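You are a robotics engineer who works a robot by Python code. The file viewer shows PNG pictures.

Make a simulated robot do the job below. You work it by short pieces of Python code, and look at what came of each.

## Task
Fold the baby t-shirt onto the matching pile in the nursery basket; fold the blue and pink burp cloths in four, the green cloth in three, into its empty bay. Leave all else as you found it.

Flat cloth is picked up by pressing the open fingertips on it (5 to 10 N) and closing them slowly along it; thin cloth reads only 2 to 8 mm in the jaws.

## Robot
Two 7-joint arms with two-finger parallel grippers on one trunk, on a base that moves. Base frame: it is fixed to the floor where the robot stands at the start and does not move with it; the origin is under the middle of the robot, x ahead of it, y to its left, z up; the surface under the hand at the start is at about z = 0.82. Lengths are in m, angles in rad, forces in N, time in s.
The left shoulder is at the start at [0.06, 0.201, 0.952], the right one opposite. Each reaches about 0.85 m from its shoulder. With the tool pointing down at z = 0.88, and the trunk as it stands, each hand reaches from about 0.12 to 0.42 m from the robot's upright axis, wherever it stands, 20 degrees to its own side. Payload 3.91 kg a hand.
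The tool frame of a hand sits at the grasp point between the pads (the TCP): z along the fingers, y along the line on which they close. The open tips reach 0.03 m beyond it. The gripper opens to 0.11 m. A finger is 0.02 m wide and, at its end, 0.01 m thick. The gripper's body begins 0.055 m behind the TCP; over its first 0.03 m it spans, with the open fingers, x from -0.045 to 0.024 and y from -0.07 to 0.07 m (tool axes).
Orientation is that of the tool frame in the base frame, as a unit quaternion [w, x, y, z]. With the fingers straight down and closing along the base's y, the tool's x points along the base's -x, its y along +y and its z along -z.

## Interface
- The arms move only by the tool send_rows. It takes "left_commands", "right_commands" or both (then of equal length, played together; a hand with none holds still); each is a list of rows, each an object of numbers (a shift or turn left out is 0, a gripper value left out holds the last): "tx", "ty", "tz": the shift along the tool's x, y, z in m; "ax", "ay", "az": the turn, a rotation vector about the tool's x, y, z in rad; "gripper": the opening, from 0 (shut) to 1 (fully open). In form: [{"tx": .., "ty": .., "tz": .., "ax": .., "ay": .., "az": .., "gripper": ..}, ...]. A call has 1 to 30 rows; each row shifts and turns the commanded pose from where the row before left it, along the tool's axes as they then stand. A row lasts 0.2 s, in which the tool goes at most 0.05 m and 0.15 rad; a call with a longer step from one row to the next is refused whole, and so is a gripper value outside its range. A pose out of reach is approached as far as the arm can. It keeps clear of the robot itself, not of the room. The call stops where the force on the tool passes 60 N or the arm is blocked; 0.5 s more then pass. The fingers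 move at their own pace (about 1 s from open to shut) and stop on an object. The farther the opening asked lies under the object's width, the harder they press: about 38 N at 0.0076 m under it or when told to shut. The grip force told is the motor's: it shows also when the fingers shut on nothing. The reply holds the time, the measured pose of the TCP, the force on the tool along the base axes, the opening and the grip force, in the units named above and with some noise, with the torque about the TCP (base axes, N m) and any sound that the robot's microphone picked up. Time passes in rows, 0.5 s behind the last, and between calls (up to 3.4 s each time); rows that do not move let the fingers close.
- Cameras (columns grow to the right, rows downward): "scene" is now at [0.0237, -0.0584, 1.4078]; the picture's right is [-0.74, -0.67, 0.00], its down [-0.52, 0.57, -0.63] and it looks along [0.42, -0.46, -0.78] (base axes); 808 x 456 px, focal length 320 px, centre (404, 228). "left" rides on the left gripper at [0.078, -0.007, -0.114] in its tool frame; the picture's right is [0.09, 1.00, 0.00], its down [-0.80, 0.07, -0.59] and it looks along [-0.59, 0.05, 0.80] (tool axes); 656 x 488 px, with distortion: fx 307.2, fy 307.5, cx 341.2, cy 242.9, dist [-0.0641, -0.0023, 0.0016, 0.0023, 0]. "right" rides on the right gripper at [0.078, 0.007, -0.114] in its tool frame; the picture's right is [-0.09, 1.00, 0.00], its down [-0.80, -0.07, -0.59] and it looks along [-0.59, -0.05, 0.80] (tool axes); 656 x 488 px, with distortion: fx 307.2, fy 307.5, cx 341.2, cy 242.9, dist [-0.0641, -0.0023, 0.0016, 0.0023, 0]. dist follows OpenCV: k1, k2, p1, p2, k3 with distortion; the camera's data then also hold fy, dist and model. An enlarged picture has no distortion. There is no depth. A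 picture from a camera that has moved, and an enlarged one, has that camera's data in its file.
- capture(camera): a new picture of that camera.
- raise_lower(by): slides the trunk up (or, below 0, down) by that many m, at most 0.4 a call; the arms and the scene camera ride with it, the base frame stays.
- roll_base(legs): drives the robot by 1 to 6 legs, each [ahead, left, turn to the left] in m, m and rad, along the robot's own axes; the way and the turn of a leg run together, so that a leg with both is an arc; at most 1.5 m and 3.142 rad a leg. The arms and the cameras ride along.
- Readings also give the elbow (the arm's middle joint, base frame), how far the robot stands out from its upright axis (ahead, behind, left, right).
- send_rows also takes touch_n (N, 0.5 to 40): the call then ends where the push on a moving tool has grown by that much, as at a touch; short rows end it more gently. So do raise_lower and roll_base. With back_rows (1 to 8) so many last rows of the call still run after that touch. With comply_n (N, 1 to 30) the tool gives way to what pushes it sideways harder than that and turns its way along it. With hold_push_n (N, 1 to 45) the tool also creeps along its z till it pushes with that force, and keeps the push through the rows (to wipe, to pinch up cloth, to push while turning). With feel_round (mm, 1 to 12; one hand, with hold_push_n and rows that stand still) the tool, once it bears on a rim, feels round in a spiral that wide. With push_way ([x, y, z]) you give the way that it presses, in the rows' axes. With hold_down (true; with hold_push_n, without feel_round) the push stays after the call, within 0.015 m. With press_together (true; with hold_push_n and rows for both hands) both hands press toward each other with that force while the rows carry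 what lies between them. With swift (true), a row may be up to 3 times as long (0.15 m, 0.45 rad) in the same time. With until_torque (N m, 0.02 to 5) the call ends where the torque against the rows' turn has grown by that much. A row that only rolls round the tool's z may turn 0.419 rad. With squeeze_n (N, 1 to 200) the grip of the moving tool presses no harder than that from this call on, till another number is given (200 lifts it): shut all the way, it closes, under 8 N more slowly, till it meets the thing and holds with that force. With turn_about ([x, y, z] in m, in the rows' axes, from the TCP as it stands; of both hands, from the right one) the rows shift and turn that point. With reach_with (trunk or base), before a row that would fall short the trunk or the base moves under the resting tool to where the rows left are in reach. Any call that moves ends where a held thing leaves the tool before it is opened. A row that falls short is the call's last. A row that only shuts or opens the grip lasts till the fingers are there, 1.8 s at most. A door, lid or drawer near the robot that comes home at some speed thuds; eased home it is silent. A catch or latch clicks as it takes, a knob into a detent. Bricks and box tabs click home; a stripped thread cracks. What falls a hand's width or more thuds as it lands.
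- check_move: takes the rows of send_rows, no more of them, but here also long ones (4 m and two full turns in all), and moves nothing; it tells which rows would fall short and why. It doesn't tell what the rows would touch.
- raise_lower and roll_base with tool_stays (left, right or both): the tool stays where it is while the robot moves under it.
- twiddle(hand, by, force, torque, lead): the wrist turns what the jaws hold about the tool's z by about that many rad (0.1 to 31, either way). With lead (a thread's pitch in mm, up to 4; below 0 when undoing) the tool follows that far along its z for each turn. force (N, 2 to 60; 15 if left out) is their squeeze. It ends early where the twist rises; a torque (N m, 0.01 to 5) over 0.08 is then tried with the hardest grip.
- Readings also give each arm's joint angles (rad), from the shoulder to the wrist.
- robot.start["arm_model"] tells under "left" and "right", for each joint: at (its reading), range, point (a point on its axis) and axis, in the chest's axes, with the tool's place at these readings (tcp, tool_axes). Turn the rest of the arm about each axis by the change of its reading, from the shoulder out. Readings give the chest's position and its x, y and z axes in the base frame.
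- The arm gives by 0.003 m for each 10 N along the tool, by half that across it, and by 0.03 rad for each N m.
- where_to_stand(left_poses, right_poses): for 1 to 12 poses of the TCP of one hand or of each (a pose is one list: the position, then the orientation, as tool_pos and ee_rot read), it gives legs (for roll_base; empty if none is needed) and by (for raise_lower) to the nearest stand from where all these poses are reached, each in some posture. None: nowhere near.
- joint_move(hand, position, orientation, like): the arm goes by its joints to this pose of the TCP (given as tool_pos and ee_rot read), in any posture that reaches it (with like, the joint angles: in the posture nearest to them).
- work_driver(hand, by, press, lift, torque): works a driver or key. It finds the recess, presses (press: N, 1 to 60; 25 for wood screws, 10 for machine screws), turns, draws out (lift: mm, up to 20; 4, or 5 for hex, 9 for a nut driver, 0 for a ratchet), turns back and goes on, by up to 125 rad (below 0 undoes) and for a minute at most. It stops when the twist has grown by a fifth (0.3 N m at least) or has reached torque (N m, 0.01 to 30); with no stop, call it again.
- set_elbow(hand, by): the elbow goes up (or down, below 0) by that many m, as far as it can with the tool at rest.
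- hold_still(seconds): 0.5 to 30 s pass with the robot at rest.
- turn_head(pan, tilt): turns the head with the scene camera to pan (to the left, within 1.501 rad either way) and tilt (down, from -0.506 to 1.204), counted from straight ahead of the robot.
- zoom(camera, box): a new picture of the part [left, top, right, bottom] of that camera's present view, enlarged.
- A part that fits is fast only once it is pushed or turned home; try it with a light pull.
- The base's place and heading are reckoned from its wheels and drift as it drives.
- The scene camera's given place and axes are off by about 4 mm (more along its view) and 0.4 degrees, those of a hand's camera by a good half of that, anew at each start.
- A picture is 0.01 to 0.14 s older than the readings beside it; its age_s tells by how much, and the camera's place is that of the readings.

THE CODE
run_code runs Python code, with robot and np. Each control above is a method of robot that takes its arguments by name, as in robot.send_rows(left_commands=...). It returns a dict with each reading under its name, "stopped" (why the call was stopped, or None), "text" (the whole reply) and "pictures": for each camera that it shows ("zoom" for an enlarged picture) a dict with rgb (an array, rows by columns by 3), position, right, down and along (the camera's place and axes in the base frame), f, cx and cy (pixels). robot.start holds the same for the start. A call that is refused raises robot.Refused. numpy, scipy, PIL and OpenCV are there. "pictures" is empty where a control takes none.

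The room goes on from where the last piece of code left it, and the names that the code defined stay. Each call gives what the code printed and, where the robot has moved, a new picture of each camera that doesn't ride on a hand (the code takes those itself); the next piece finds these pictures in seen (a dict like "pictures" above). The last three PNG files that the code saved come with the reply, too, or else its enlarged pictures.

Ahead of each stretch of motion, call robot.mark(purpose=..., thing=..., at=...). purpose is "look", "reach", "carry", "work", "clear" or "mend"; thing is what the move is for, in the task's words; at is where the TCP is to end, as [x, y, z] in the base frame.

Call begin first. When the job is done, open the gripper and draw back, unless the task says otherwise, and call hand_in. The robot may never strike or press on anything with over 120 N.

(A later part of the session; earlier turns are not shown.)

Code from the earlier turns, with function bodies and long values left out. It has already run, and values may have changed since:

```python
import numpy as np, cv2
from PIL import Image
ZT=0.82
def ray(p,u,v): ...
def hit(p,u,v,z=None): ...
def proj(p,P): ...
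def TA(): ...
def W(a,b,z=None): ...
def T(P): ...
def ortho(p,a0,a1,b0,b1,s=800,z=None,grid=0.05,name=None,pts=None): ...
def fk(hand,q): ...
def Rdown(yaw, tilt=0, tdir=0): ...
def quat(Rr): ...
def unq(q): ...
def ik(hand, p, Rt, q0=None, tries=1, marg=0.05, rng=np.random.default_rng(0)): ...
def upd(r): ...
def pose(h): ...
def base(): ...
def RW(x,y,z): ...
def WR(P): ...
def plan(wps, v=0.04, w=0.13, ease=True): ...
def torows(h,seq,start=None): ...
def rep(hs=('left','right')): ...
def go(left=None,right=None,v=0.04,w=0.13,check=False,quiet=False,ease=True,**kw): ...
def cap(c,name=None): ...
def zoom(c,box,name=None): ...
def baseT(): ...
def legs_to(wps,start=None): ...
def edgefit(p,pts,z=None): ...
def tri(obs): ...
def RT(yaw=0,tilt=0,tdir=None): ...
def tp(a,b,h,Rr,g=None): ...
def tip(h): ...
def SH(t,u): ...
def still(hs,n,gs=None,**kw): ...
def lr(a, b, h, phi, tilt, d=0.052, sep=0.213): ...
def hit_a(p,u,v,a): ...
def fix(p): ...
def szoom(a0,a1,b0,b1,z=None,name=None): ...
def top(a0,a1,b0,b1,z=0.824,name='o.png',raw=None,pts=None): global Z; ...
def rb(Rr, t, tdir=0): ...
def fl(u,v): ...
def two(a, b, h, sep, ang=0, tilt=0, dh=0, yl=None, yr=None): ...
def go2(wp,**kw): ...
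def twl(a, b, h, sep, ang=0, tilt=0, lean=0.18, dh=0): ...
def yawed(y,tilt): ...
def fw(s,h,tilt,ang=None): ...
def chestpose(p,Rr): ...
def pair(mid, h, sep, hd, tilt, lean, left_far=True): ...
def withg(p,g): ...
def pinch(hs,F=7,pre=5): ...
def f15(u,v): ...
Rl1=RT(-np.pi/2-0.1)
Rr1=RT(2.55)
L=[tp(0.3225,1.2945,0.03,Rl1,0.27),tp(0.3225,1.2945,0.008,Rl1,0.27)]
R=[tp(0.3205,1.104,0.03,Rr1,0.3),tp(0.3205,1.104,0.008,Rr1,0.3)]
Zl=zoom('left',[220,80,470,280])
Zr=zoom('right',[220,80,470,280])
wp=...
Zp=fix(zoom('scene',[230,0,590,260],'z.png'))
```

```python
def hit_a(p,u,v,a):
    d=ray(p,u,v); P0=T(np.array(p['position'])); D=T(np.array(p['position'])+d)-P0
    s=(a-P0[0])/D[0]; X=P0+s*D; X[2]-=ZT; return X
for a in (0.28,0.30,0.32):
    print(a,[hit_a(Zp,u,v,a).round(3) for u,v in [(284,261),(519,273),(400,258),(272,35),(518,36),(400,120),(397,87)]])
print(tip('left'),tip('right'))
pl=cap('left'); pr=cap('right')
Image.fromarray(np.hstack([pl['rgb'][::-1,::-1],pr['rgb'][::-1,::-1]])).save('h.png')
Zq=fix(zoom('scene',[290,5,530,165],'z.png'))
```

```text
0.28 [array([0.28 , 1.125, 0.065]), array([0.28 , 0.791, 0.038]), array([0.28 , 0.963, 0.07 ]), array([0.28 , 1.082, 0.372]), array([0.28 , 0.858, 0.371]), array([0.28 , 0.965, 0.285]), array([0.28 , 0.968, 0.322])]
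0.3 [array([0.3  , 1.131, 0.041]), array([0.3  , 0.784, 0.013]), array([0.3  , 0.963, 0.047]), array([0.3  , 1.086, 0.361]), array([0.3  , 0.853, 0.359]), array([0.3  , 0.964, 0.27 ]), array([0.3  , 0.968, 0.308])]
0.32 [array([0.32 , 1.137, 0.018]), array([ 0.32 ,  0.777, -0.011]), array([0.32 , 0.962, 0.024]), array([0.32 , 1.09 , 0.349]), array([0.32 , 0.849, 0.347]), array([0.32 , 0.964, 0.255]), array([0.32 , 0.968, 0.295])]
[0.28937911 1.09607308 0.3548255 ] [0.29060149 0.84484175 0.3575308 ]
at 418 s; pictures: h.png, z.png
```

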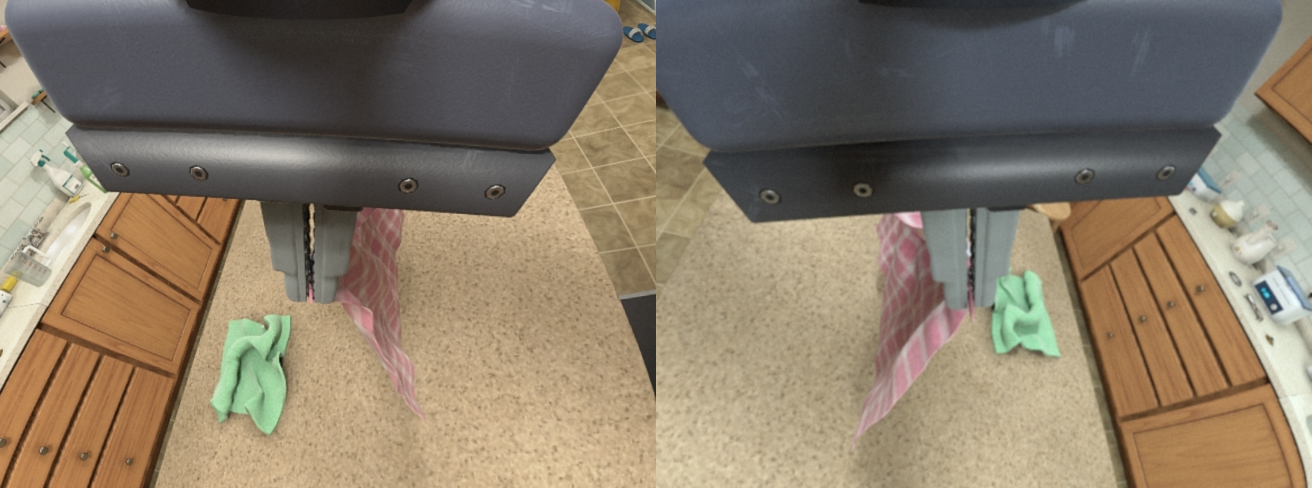

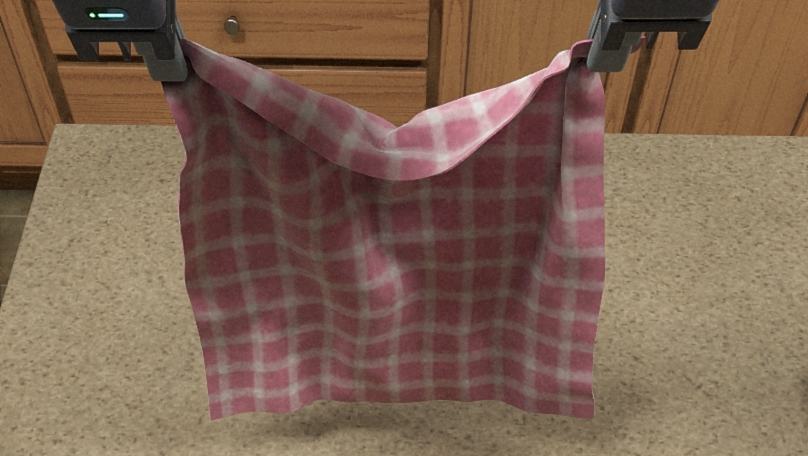

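```python
X1,e1=tri([(pl,235,71),(Zp,284,261)]); X2,e2=tri([(pr,457,48),(Zp,519,273)])
print(T(X1)-[0,0,ZT],e1,T(X2)-[0,0,ZT],e2,np.linalg.norm(X1-X2))
print(np.linalg.norm(T(X1)-[0,0,ZT]-tip('left')),np.linalg.norm(T(X2)-[0,0,ZT]-tip('right')))
```

```text
[0.28367653 1.12318108 0.06288449] [0.0034 0.0034] [0.27955912 0.79658306 0.04162405] [0.0051 0.0051] 0.32731517968830964
0.2932523091444099 0.3197622707001309
at 418 s; pictures: none, as the robot has not moved
```

```python
wp=[two(0.32,0.97,0.345,0.302,tilt=0.45)]
robot.mark(purpose='work',thing='pink burp cloth',at=list(wp[-1][0][0]))
go2(wp,v=0.015)
Zq=fix(zoom('scene',[270,0,550,180],'z.png'))
pl=cap('left'); pr=cap('right')
Zl=zoom('left',[180,20,500,280]); Zr=zoom('right',[180,20,500,280])
Image.fromarray(np.hstack([Zl['rgb'][::-1,::-1],Zr['rgb'][::-1,::-1]])).save('h.png')
print(tip('left'),tip('right'))
```

```text
check 4 every row is in reach
left T [0.3072 1.1209 1.1919] F [0.4 1.5 0.7] w 0.0023 gf 38.4 elb [0.21 0.27 1.35] q [-0.23  0.48  0.18  1.16 -0.58  1.23 -1.15]
right T [0.3067 0.8189 1.1929] F [-0.5 -0.1  0.5] w 0.002 gf 31.1 elb [ 0.21 -0.28  1.35] q [-0.19  0.48  0.25  1.15 -0.62  1.25 -1.14]
 err left [-0.1  0.3 -0.1] 0.005 rows 4
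 err right [ 0.2 -0.2  0.9] 0.007 rows 4
["left joints allow a turn about the tool's z of: [1.92, -4.887]", "right joints allow a turn about the tool's z of: [4.363, -1.92]"]
[0.32024467 1.12073262 0.34486429] [0.31955964 0.81883638 0.34581437]
at 422 s; pictures: scene, z.png, h.png
```

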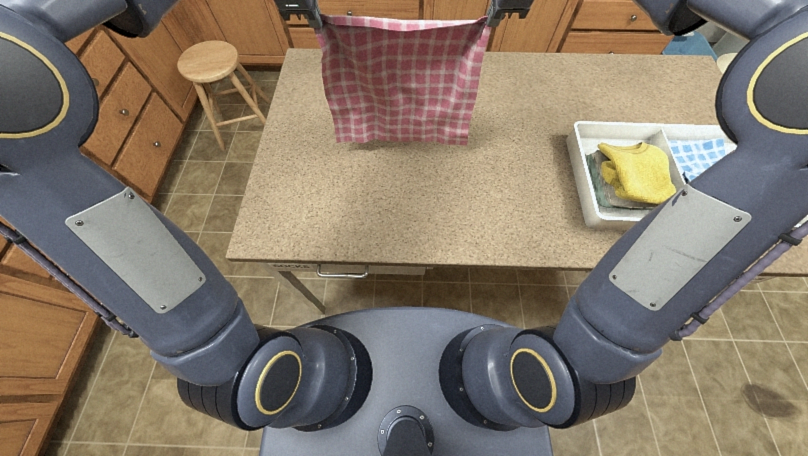

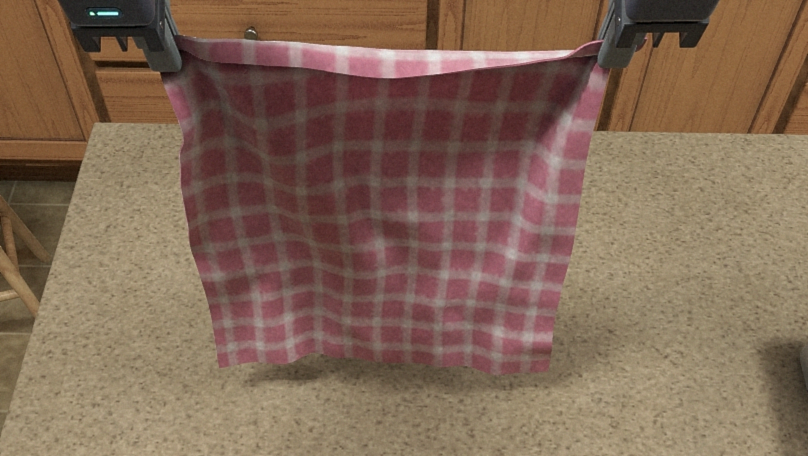

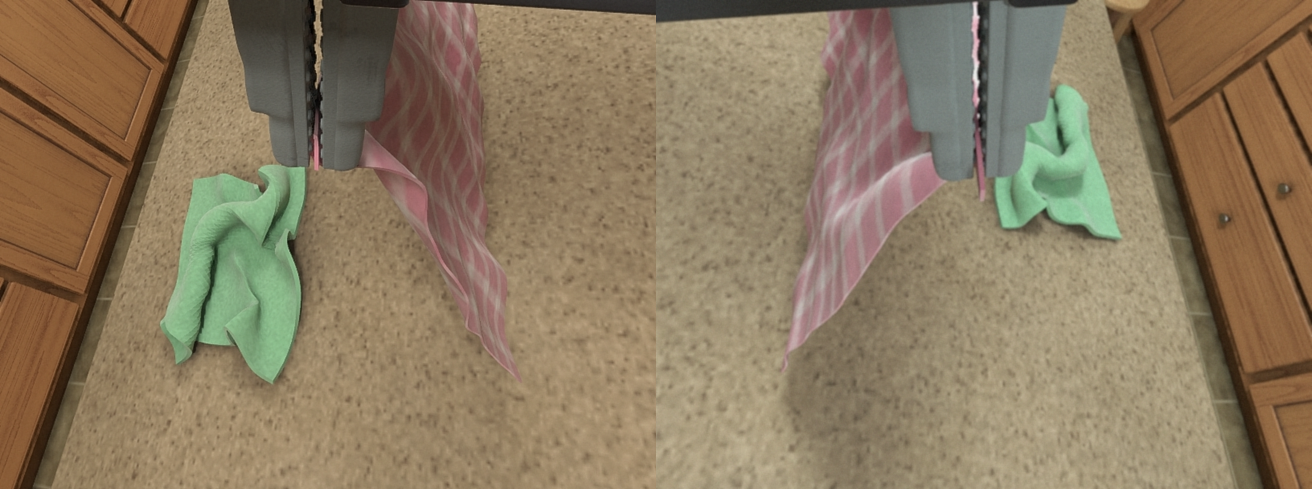

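```python
s=0.305; bc=0.97
wp=[two(0.31,bc,0.32,s,tilt=0.42),two(0.275,bc,0.29,s,tilt=0.35),two(0.185,bc,0.226,s,tilt=0.2),two(0.075,bc,0.145,s,tilt=0),two(-0.01,bc,0.10,s,tilt=-0.15)]
robot.mark(purpose='work',thing='pink burp cloth',at=list(wp[-1][0][0]))
go2(wp,v=0.03)
top(-0.05,0.40,0.72,1.22,0.823,'t.png','raw.png')
```

```text
check 15 every row is in reach
left T [-0.0056  1.1228  0.9496] F [0.  1.8 0.1] w 0.0023 gf 37.8 elb [0.14 0.3  1.37] q [-0.16  0.25  0.17  2.3  -0.42  0.91 -0.9 ]
right T [-0.0041  0.8184  0.9472] F [-0.5 -0.4  0.2] w 0.002 gf 32.2 elb [ 0.14 -0.31  1.37] q [-0.06  0.26  0.27  2.3  -0.44  0.9  -0.89]
 err left [-0.1 -0.3 -0.1] 0.011 rows 15
 err right [-1.6  0.7 -2.5] 0.012 rows 15
["left joints allow a turn about the tool's z of: [2.967, -5.585]", "right joints allow a turn about the tool's z of: [5.585, -2.967]"]
at 426 s; pictures: scene, raw.png, t.png
```

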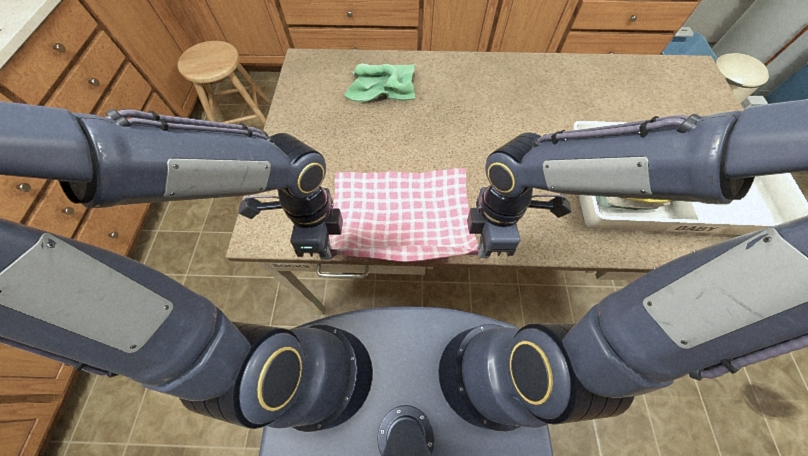

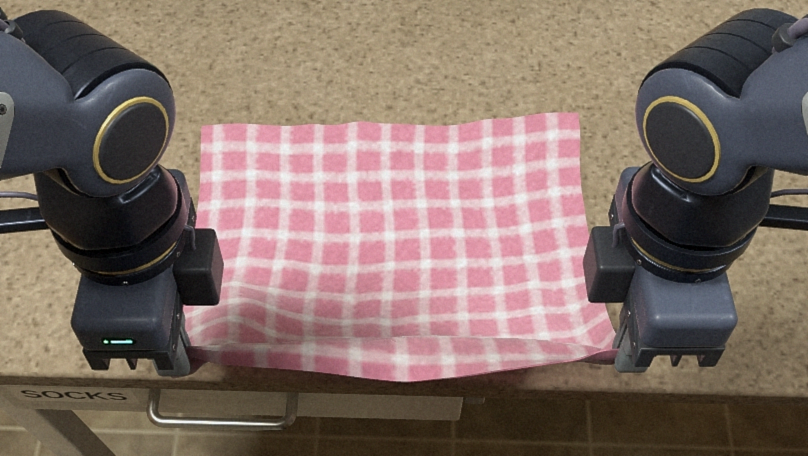

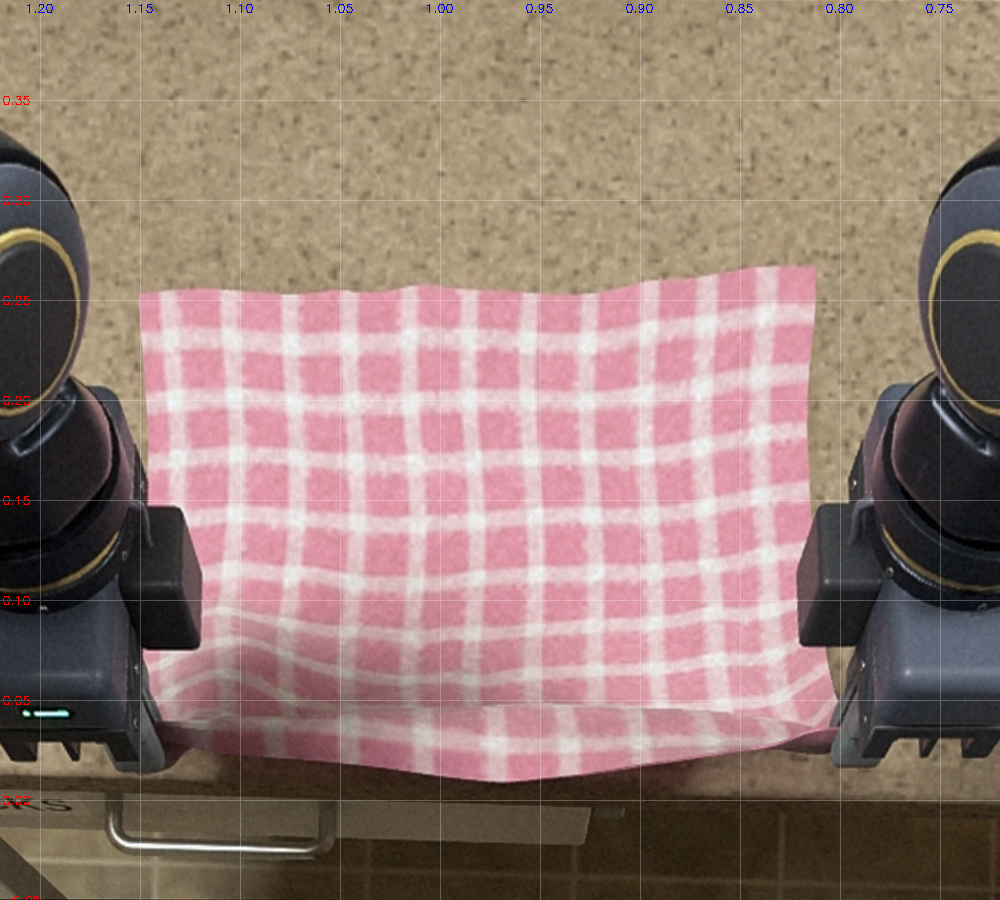

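```python
pl=cap('left'); pr=cap('right')
ortho(pl,0.05,0.32,1.02,1.22,s=2200,z=0.822,grid=0.02,name='l.png'); ortho(pr,0.05,0.32,0.74,0.94,s=2200,z=0.822,grid=0.02,name='r.png')
Image.fromarray(np.hstack([np.array(Image.open('l.png')),np.array(Image.open('r.png'))[:, :]])).save('lr.png')
Image.fromarray(np.hstack([pl['rgb'][::-1,::-1],pr['rgb'][::-1,::-1]])).save('h.png')
import os; os.remove('l.png'); os.remove('r.png')
```

```text
at 426 s; pictures: lr.png, h.png
```

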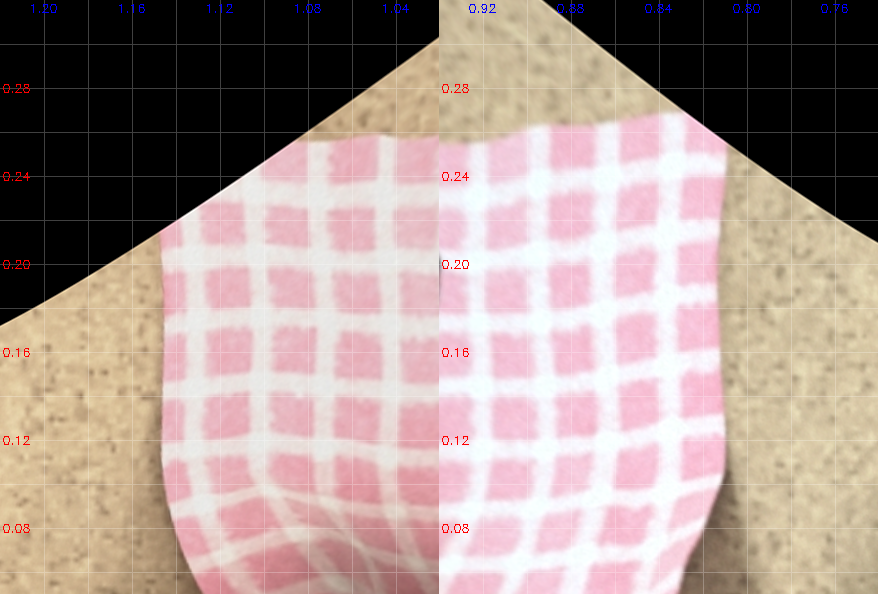

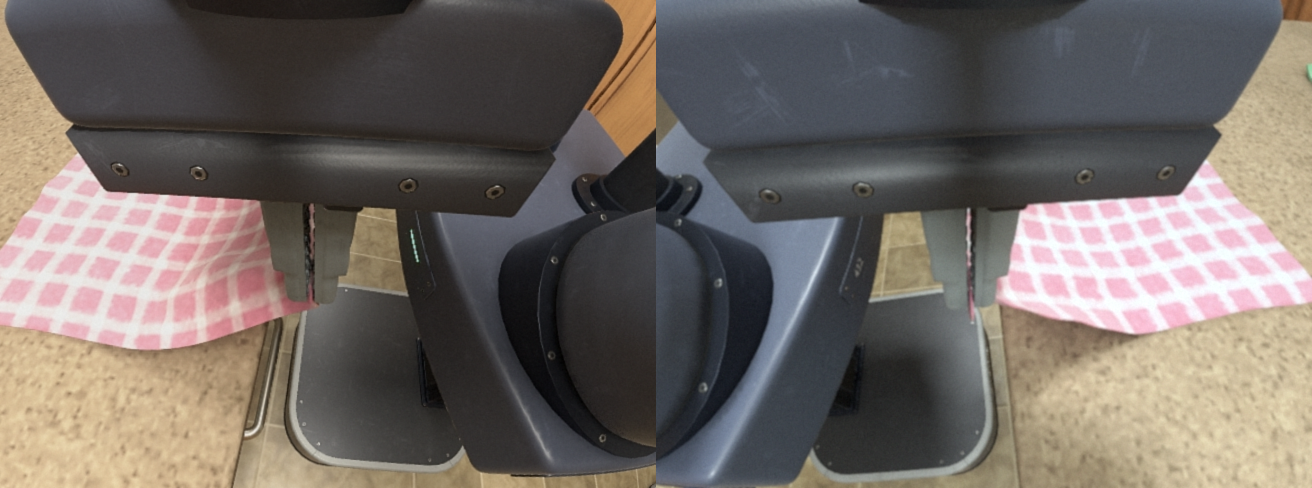

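```python
s=0.305; af=0.2375; bc=0.980; an=0.038
wp=[two(af-0.172,bc-0.004,0.118,s,an,tilt=-0.2),two(af-0.082,bc-0.001,0.088,s,an,tilt=-0.3),two(af-0.027,bc,0.043,s,an,tilt=-0.42),two(af,bc,0.015,s,an,tilt=-0.5)]
robot.mark(purpose='work',thing='pink burp cloth',at=list(wp[-1][0][0]))
go2(wp,v=0.025)
top(0.03,0.35,0.74,1.22,0.825,'t.png')
pl=cap('left'); pr=cap('right')
Zl=zoom('left',[140,40,540,330]); Zr=zoom('right',[140,40,540,330])
Image.fromarray(np.hstack([Zl['rgb'][::-1,::-1],Zr['rgb'][::-1,::-1]])).save('h.png')
```

```text
check 13 every row is in reach
left T [0.2456 1.1313 0.8602] F [-0.7  1.7  0.6] w 0.0023 gf 37.6 elb [0.37 0.24 1.19] q [-0.01  1.13  0.1   1.03 -0.35  1.54 -1.26]
right T [0.2567 0.8274 0.8606] F [ 0.1 -0.4 -0.2] w 0.002 gf 31.8 elb [ 0.37 -0.25  1.18] q [-0.    1.18  0.19  0.95 -0.42  1.58 -1.28]
 err left [ 1.1  0.2 -1.1] 0.01 rows 13
 err right [ 0.8 -0.7 -0.7] 0.002 rows 13
["left joints allow a turn about the tool's z of: [1.92, -4.887]", "right joints allow a turn about the tool's z of: [4.712, -1.92]"]
at 429 s; pictures: scene, t.png, h.png
```

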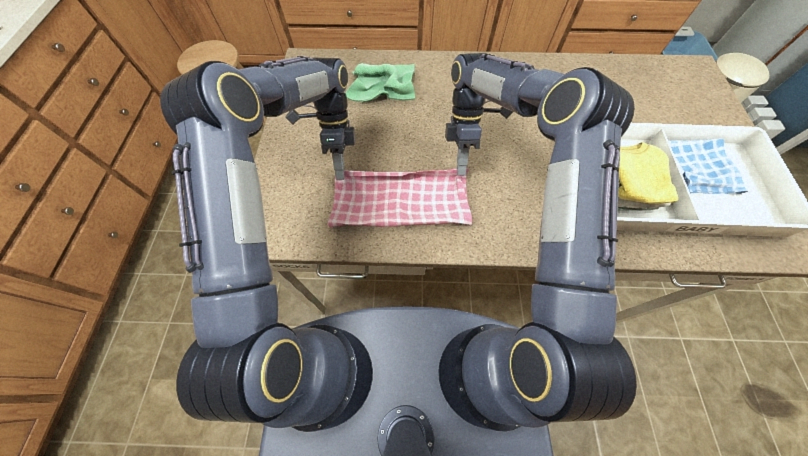

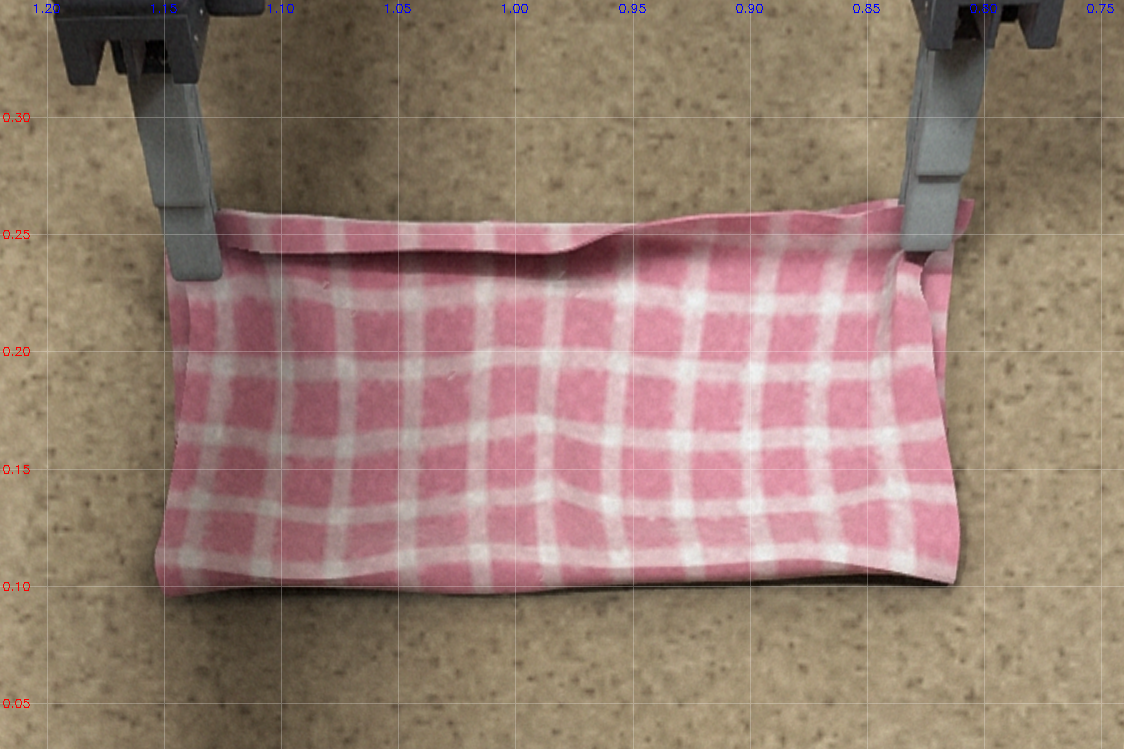

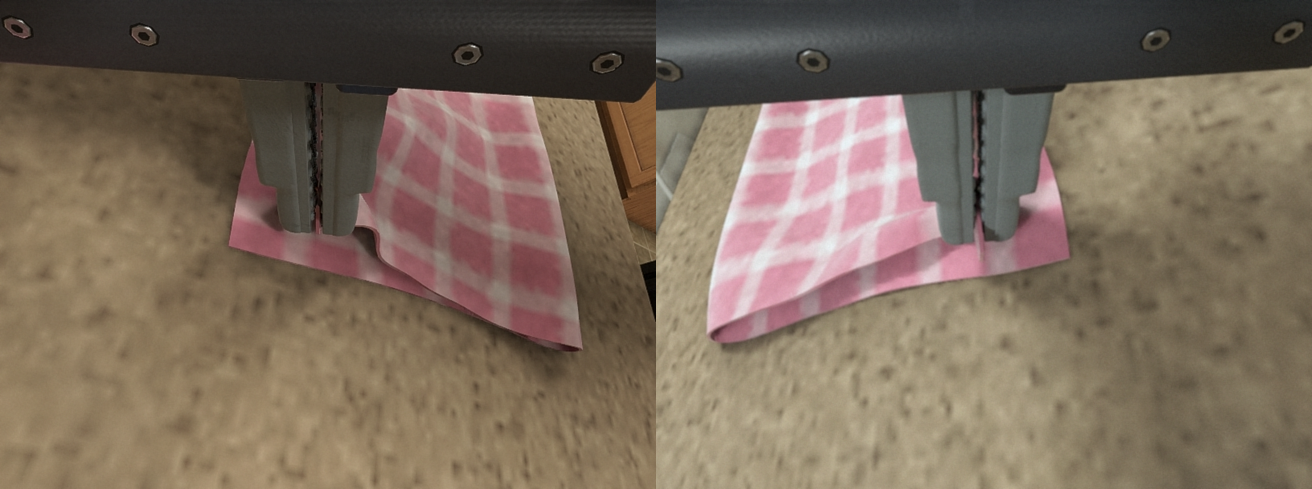

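```python
robot.mark(purpose='clear',thing='pink burp cloth',at=list(two(af+0.05,bc,0.09,s,an,tilt=-0.3)[0][0]))
still(['left','right'],2,gs=[0.1,0.17])
wp=[withg(two(af+0.022,bc,0.0145,s,an,tilt=-0.5),0.17),withg(two(af+0.042,bc,0.0145,s,an,tilt=-0.5),0.17),withg(two(af+0.055,bc,0.08,s,an,tilt=-0.3),0.3)]
go2(wp,v=0.018)
top(0.03,0.35,0.74,1.22,0.825,'t.png')
pl=cap('left'); pr=cap('right')
Image.fromarray(np.hstack([pl['rgb'][::-1,::-1],pr['rgb'][::-1,::-1]])).save('h.png')
```

```text
check 8 every row is in reach
left T [0.2956 1.1321 0.9286] F [-0.4  1.4  0.3] w 0.0315 gf 0.0 elb [0.35 0.24 1.23] q [-0.06  1.04  0.1   0.94 -0.38  1.53 -1.27]
right T [0.3069 0.8283 0.9294] F [ 0.3 -0.1 -0.2] w 0.0339 gf 0.1 elb [ 0.36 -0.24  1.21] q [-0.06  1.1   0.19  0.84 -0.45  1.58 -1.3 ]
 err left [ 0.2  0.2 -0.1] 0.004 rows 8
 err right [-0.4 -0.7  0.7] 0.009 rows 8
["left joints allow a turn about the tool's z of: [1.92, -4.712]", "right joints allow a turn about the tool's z of: [4.712, -1.745]"]
at 437 s; pictures: scene, t.png, h.png
```

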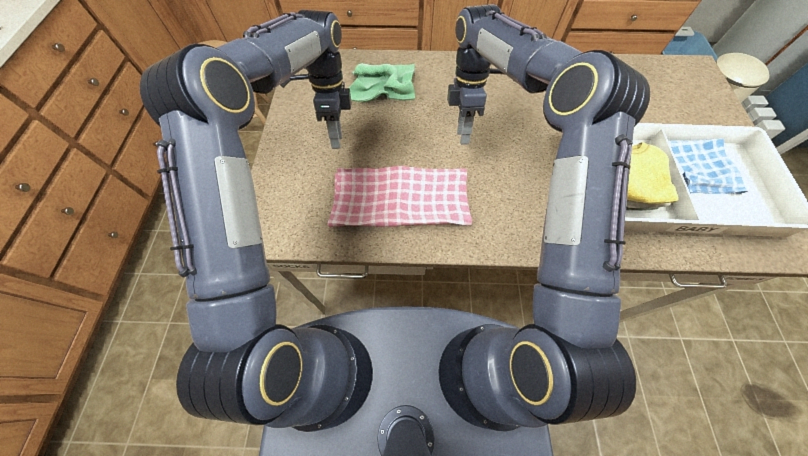

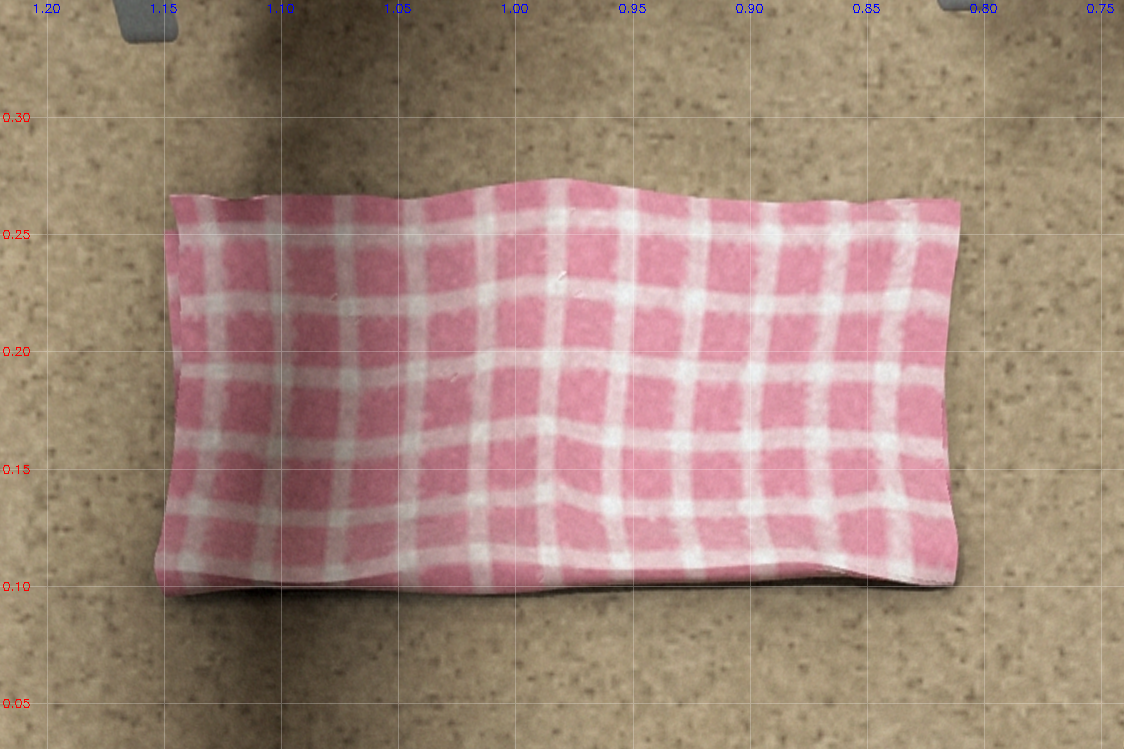

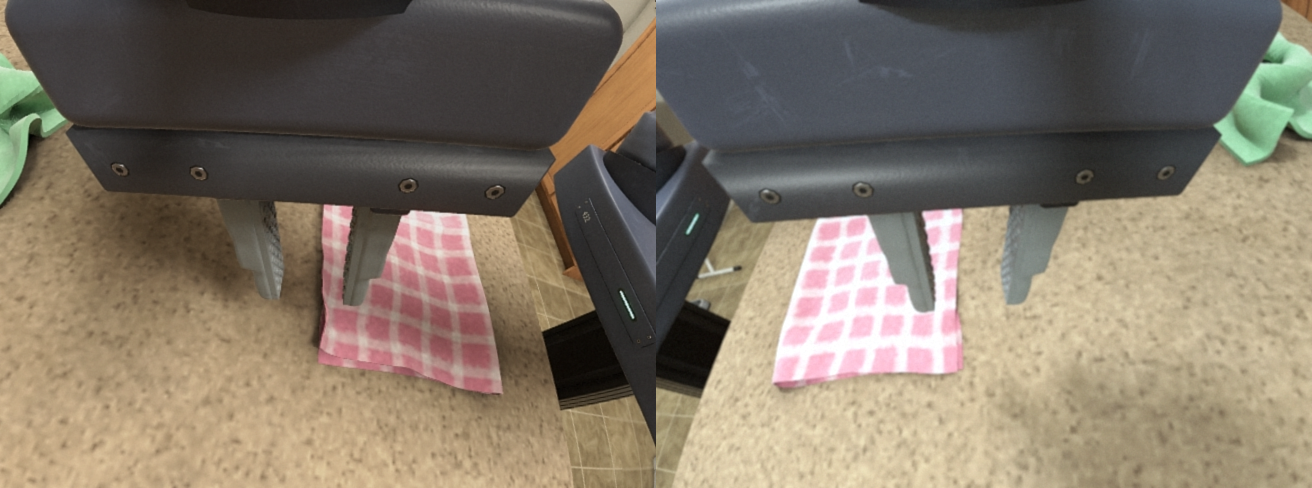

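```python
def path_end(da,db):
    m=np.array([0.184+da,0.825+db])
    p1=pair(m+[0.0,0.05],0.09,0.22,0.75,0,0); p2=pair(m,0.04,0.13,np.pi/2,0.05,0); p3=pair(m,0.005,0.13,np.pi/2,0.05,0)
    return [withg(p,0.35) for p in (p1,p2,p3)]
for da,db in [(0,0),(0.025,-0.08),(0,0.08)]:
    wp=path_end(da,db); print(da,db); go([w[0] for w in wp],[w[1] for w in wp],check=True)
```

```text
0 0
check 15 every row is in reach
0.025 -0.08
check 17 every row is in reach
0 0.08
check 15 every row is in reach
at 437 s; pictures: scene
```

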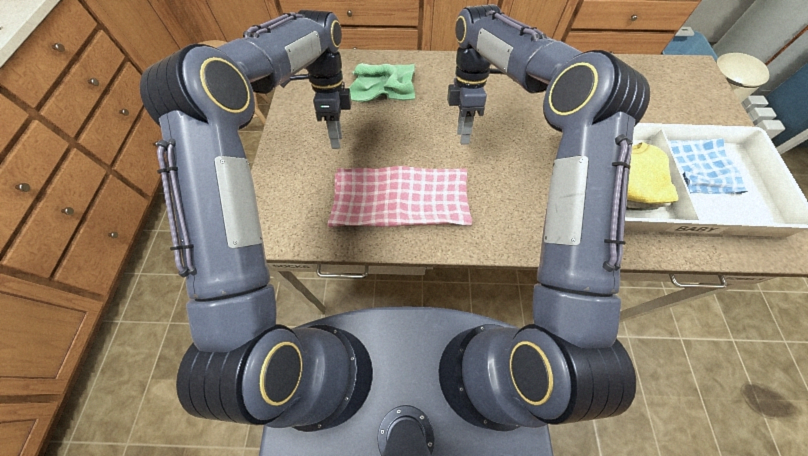

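```python
m=np.array([0.184,0.825])
wp=[withg(pair(m+[0.03,0.07],0.085,0.22,0.75,0,0),0.35),withg(pair(m,0.035,0.13,np.pi/2,0.05,0),0.35)]
robot.mark(purpose='reach',thing='pink burp cloth',at=list(wp[-1][0][0]))
go2(wp,v=0.035)
pl=cap('left'); pr=cap('right')
ortho(pl,0.07,0.19,0.77,0.89,s=4500,z=0.824,grid=0.02,name='l.png'); ortho(pr,0.19,0.31,0.77,0.89,s=4500,z=0.824,grid=0.02,name='r.png')
Image.fromarray(np.hstack([np.array(Image.open('l.png'))[:539,:539],np.array(Image.open('r.png'))[:539,:539]])).save('lr.png'); os.remove('l.png'); os.remove('r.png')
Zl=zoom('left',[140,40,540,330]); Zr=zoom('right',[140,40,540,330])
Image.fromarray(np.hstack([Zl['rgb'][::-1,::-1],Zr['rgb'][::-1,::-1]])).save('h.png')
print(tip('left'),tip('right'))
```

```text
check 14 every row is in reach
left T [0.1192 0.8238 0.8857] F [-0.1  0.7  0.4] w 0.0384 gf 0.1 elb [0.24 0.02 1.29] q [-0.93  1.1  -0.21  1.42 -0.11  0.93  0.88]
right T [0.2479 0.8225 0.8856] F [0.1 0.1 0.3] w 0.0369 gf 0.0 elb [ 0.31 -0.32  1.25] q [ 0.18  0.87  0.45  1.52 -0.77  1.01 -2.52]
 err left [-0.3 -0.   0.7] 0.004 rows 14
 err right [ 1.4 -0.3  0.6] 0.005 rows 14
["left joints allow a turn about the tool's z of: [4.538, -2.793]", "right joints allow a turn about the tool's z of: [5.411, -0.524]"]
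[0.11927649 0.82530644 0.03573919] [0.24784792 0.82416424 0.03564473]
at 441 s; pictures: scene, lr.png, h.png
```

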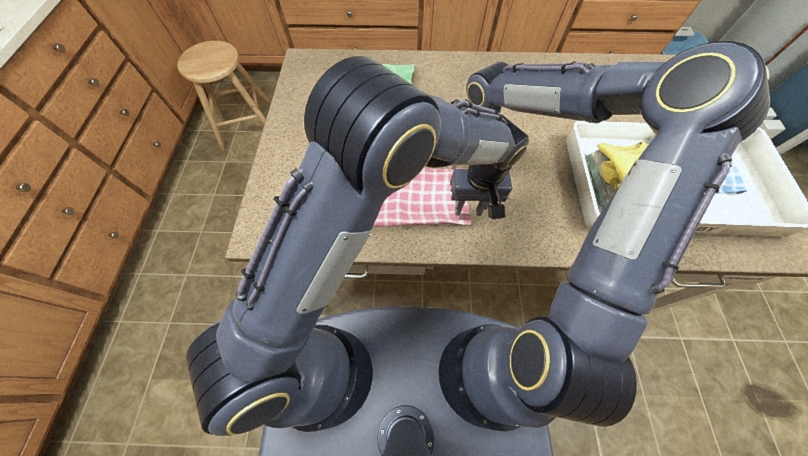

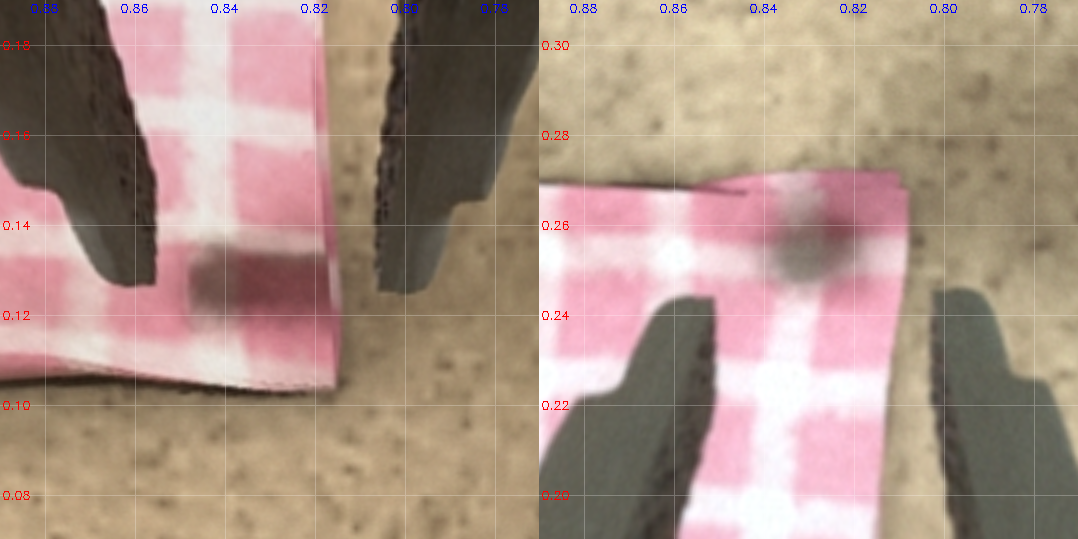

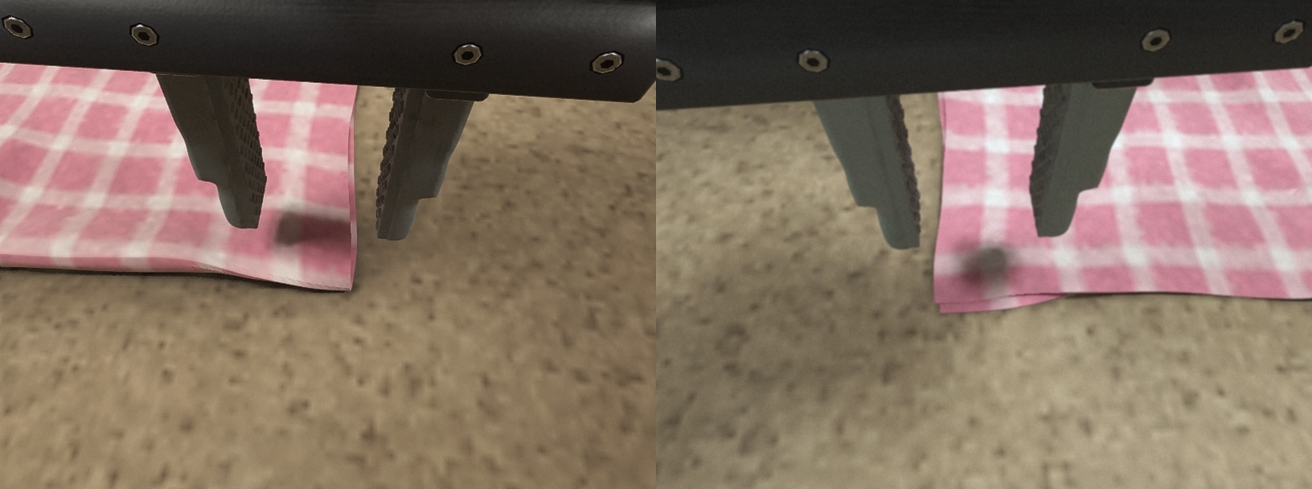

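```python
Rl2=rb(RT(0.0),0.05,np.pi/2); Rr2=rb(RT(np.pi),0.05,np.pi/2)
L=[tp(0.121,0.8300,0.008,Rl2,0.35)]; R=[tp(0.252,0.8255,0.008,Rr2,0.35)]
robot.mark(purpose='reach',thing='pink burp cloth',at=list(L[-1][0]))
go(L,R,v=0.02,quiet=True); print(tip('left'),tip('right'))
robot.mark(purpose='work',thing='pink burp cloth',at=list(L[-1][0]))
pinch(['left','right'],8,5)
wp=[(tp(0.121,0.84,0.045,Rl2,0),tp(0.251,0.836,0.045,Rr2,0))]
robot.mark(purpose='carry',thing='pink burp cloth',at=list(wp[-1][0][0]))
go2(wp,v=0.02)
Zl=zoom('left',[160,40,520,310]); Zr=zoom('right',[160,40,520,310])
Image.fromarray(np.hstack([Zl['rgb'][::-1,::-1],Zr['rgb'][::-1,::-1]])).save('h.png')
szoom(0.08,0.3,0.76,0.98,0.84,'z.png')
```

```text
[0.12097311 0.829919   0.00734185] [0.25263271 0.82613554 0.00743262]
left tip [0.1212 0.8321 0.0016] w 0.0097 gf 31.6 F [-2.0, -1.1, 7.4]
right tip [0.2534 0.828  0.0021] w 0.0075 gf 4.3 F [0.9, -1.0, 9.6]
check 4 every row is in reach
left T [0.1202 0.8375 0.8932] F [-0.1  1.   0.3] w 0.0095 gf 30.5 elb [0.24 0.04 1.3 ] q [-0.92  1.06 -0.22  1.46 -0.12  0.92  0.87]
right T [0.251  0.8328 0.8918] F [-0.1 -0.2  0.3] w 0.0023 gf 33.0 elb [ 0.32 -0.32  1.25] q [ 0.15  0.87  0.45  1.49 -0.76  1.03 -2.51]
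 err left [ 1.3 -0.1 -1.8] 0.003 rows 4
 err right [ 1.4  1.  -3.2] 0.006 rows 4
["left joints allow a turn about the tool's z of: [4.363, -2.793]", "right joints allow a turn about the tool's z of: [5.236, -0.524]"]
at 453 s; pictures: scene, h.png, z.png
```

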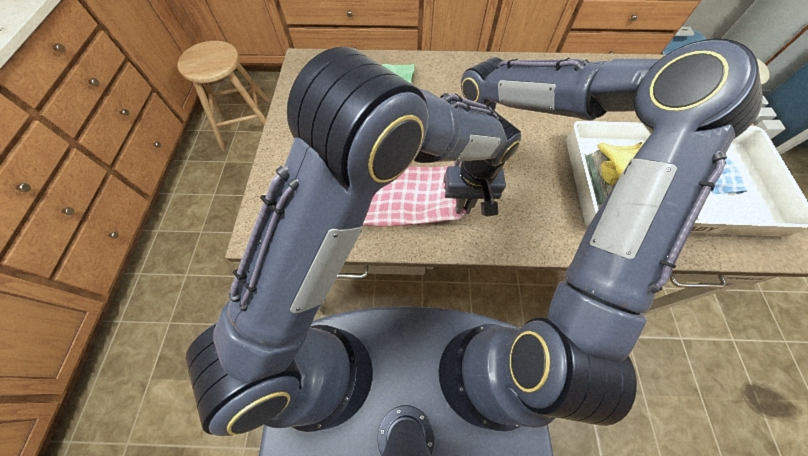

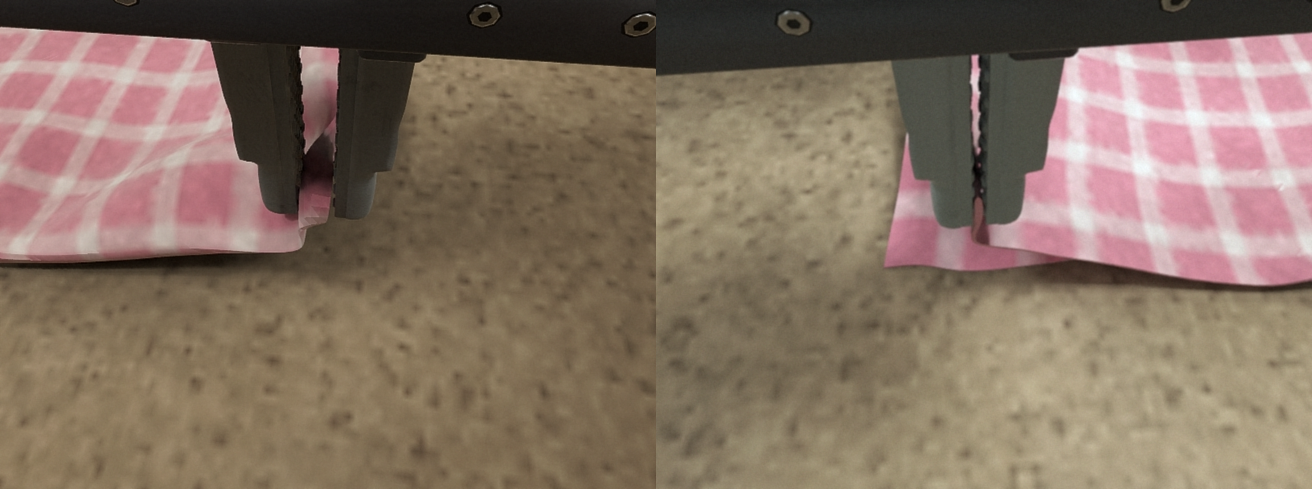

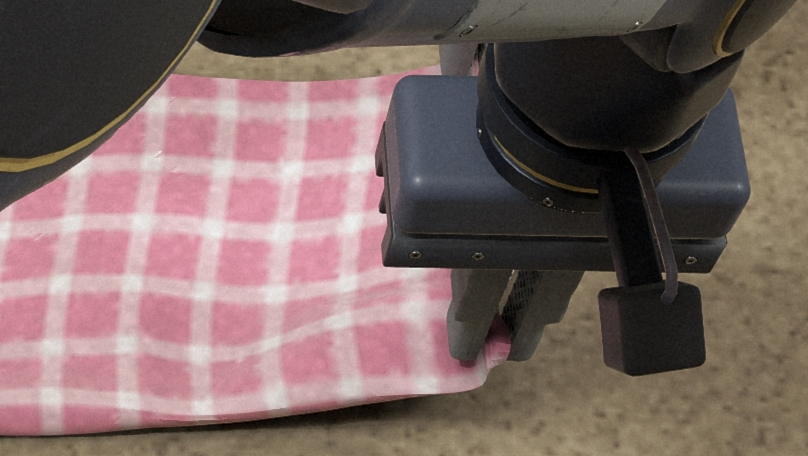

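```python
wp=[(tp(0.121,0.836,0.012,Rl2,0),tp(0.252,0.838,0.011,Rr2,0))]
robot.mark(purpose='mend',thing='pink burp cloth',at=list(wp[-1][1][0]))
go2(wp,v=0.02)
pr=cap('right')
ortho(pr,0.19,0.31,0.77,0.93,s=5000,z=0.823,grid=0.02,name='r.png')
Zl=zoom('left',[160,40,520,310]); Zr=zoom('right',[200,80,500,300])
Image.fromarray(Zr['rgb'][::-1,::-1]).save('h.png'); print(tip('left'),tip('right'))
```

```text
check 3 every row is in reach
left T [0.1211 0.8347 0.8612] F [-0.2  0.9  0.5] w 0.0095 gf 30.2 elb [0.25 0.02 1.28] q [-0.9   1.12 -0.22  1.45 -0.11  0.86  0.87]
right T [0.2518 0.8367 0.8611] F [-0.3 -0.3  2.1] w 0.0023 gf 32.8 elb [ 0.33 -0.31  1.24] q [ 0.15  0.93  0.42  1.5  -0.8   0.97 -2.48]
 err left [-0.2 -0.  -0.8] 0.003 rows 3
 err right [-0.  -0.2  0.1] 0.004 rows 3
["left joints allow a turn about the tool's z of: [4.538, -2.793]", "right joints allow a turn about the tool's z of: [5.061, -0.698]"]
[0.12109363 0.83608011 0.0112337 ] [0.25191223 0.83823591 0.01114185]
at 454 s; pictures: scene, r.png, h.png
```

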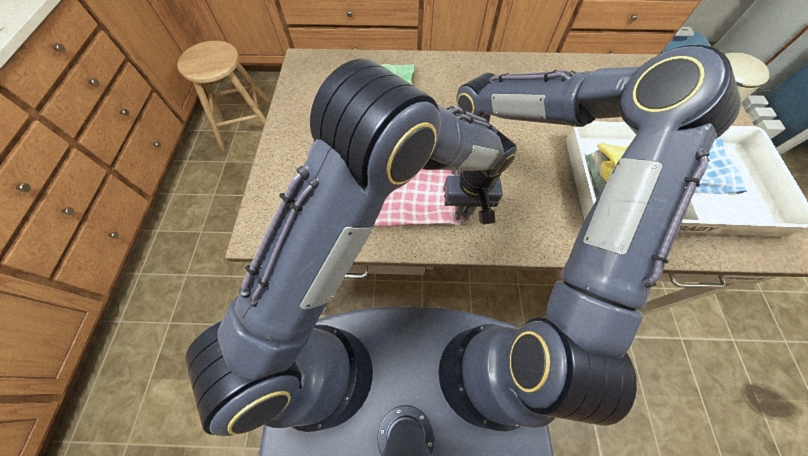

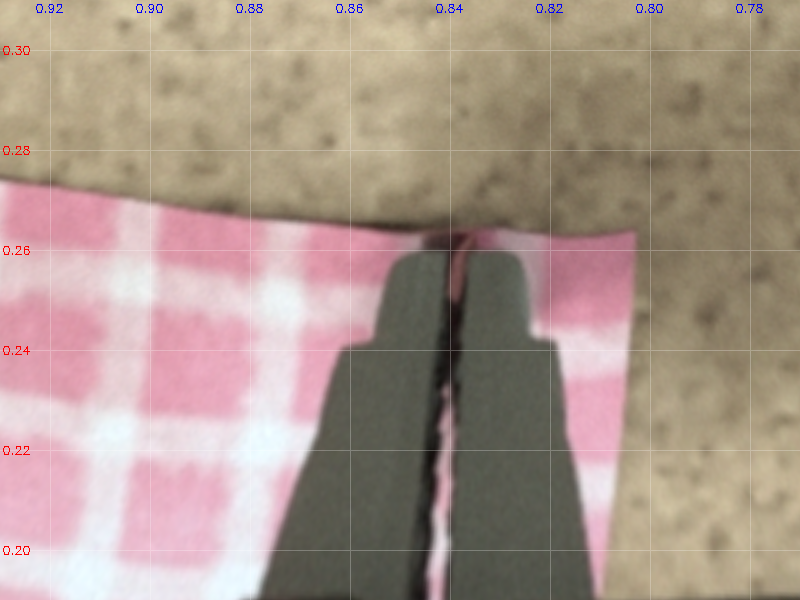

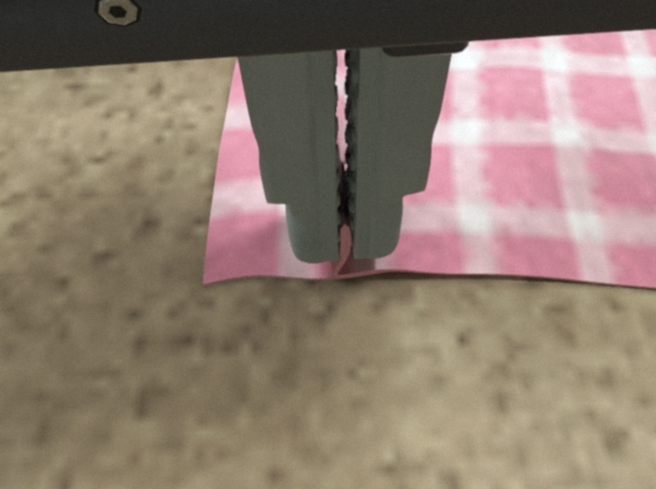

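```python
Rr2b=rb(RT(np.pi),0.02,np.pi/2)
robot.mark(purpose='mend',thing='pink burp cloth',at=list(tp(0.250,0.832,0.002,Rr2b)[0]))
go(right=[tp(0.251,0.824,0.009,Rr2b,0)],v=0.012,quiet=True)
p0=cap('right'); ortho(p0,0.19,0.31,0.77,0.93,s=4000,z=0.823,grid=0.02,name='r0.png')
go(right=[tp(0.2505,0.827,0.007,Rr2b,0.13),tp(0.250,0.832,0.006,Rr2b,0.36)],v=0.004,quiet=True)
pr=cap('right')
ortho(pr,0.19,0.31,0.77,0.93,s=4000,z=0.823,grid=0.02,name='r.png')
Zr=zoom('right',[200,80,500,300])
Image.fromarray(Zr['rgb'][::-1,::-1]).save('h.png'); print(tip('left'),tip('right')); rep()
```

```text
[0.12117429 0.83602101 0.0113337 ] [0.24933521 0.83077525 0.00420438]
left T [0.1212 0.8346 0.8613] F [-0.2  1.   0.6] w 0.0095 gf 30.7 elb [0.25 0.02 1.28] q [-0.9   1.12 -0.22  1.45 -0.11  0.86  0.87]
right T [0.2494 0.8303 0.8542] F [ 0.1 -0.1  0.3] w 0.0396 gf 0.1 elb [ 0.33 -0.31  1.24] q [ 0.14  0.94  0.4   1.51 -0.83  0.97 -2.47]
at 456 s; pictures: scene, r0.png, r.png, h.png
```

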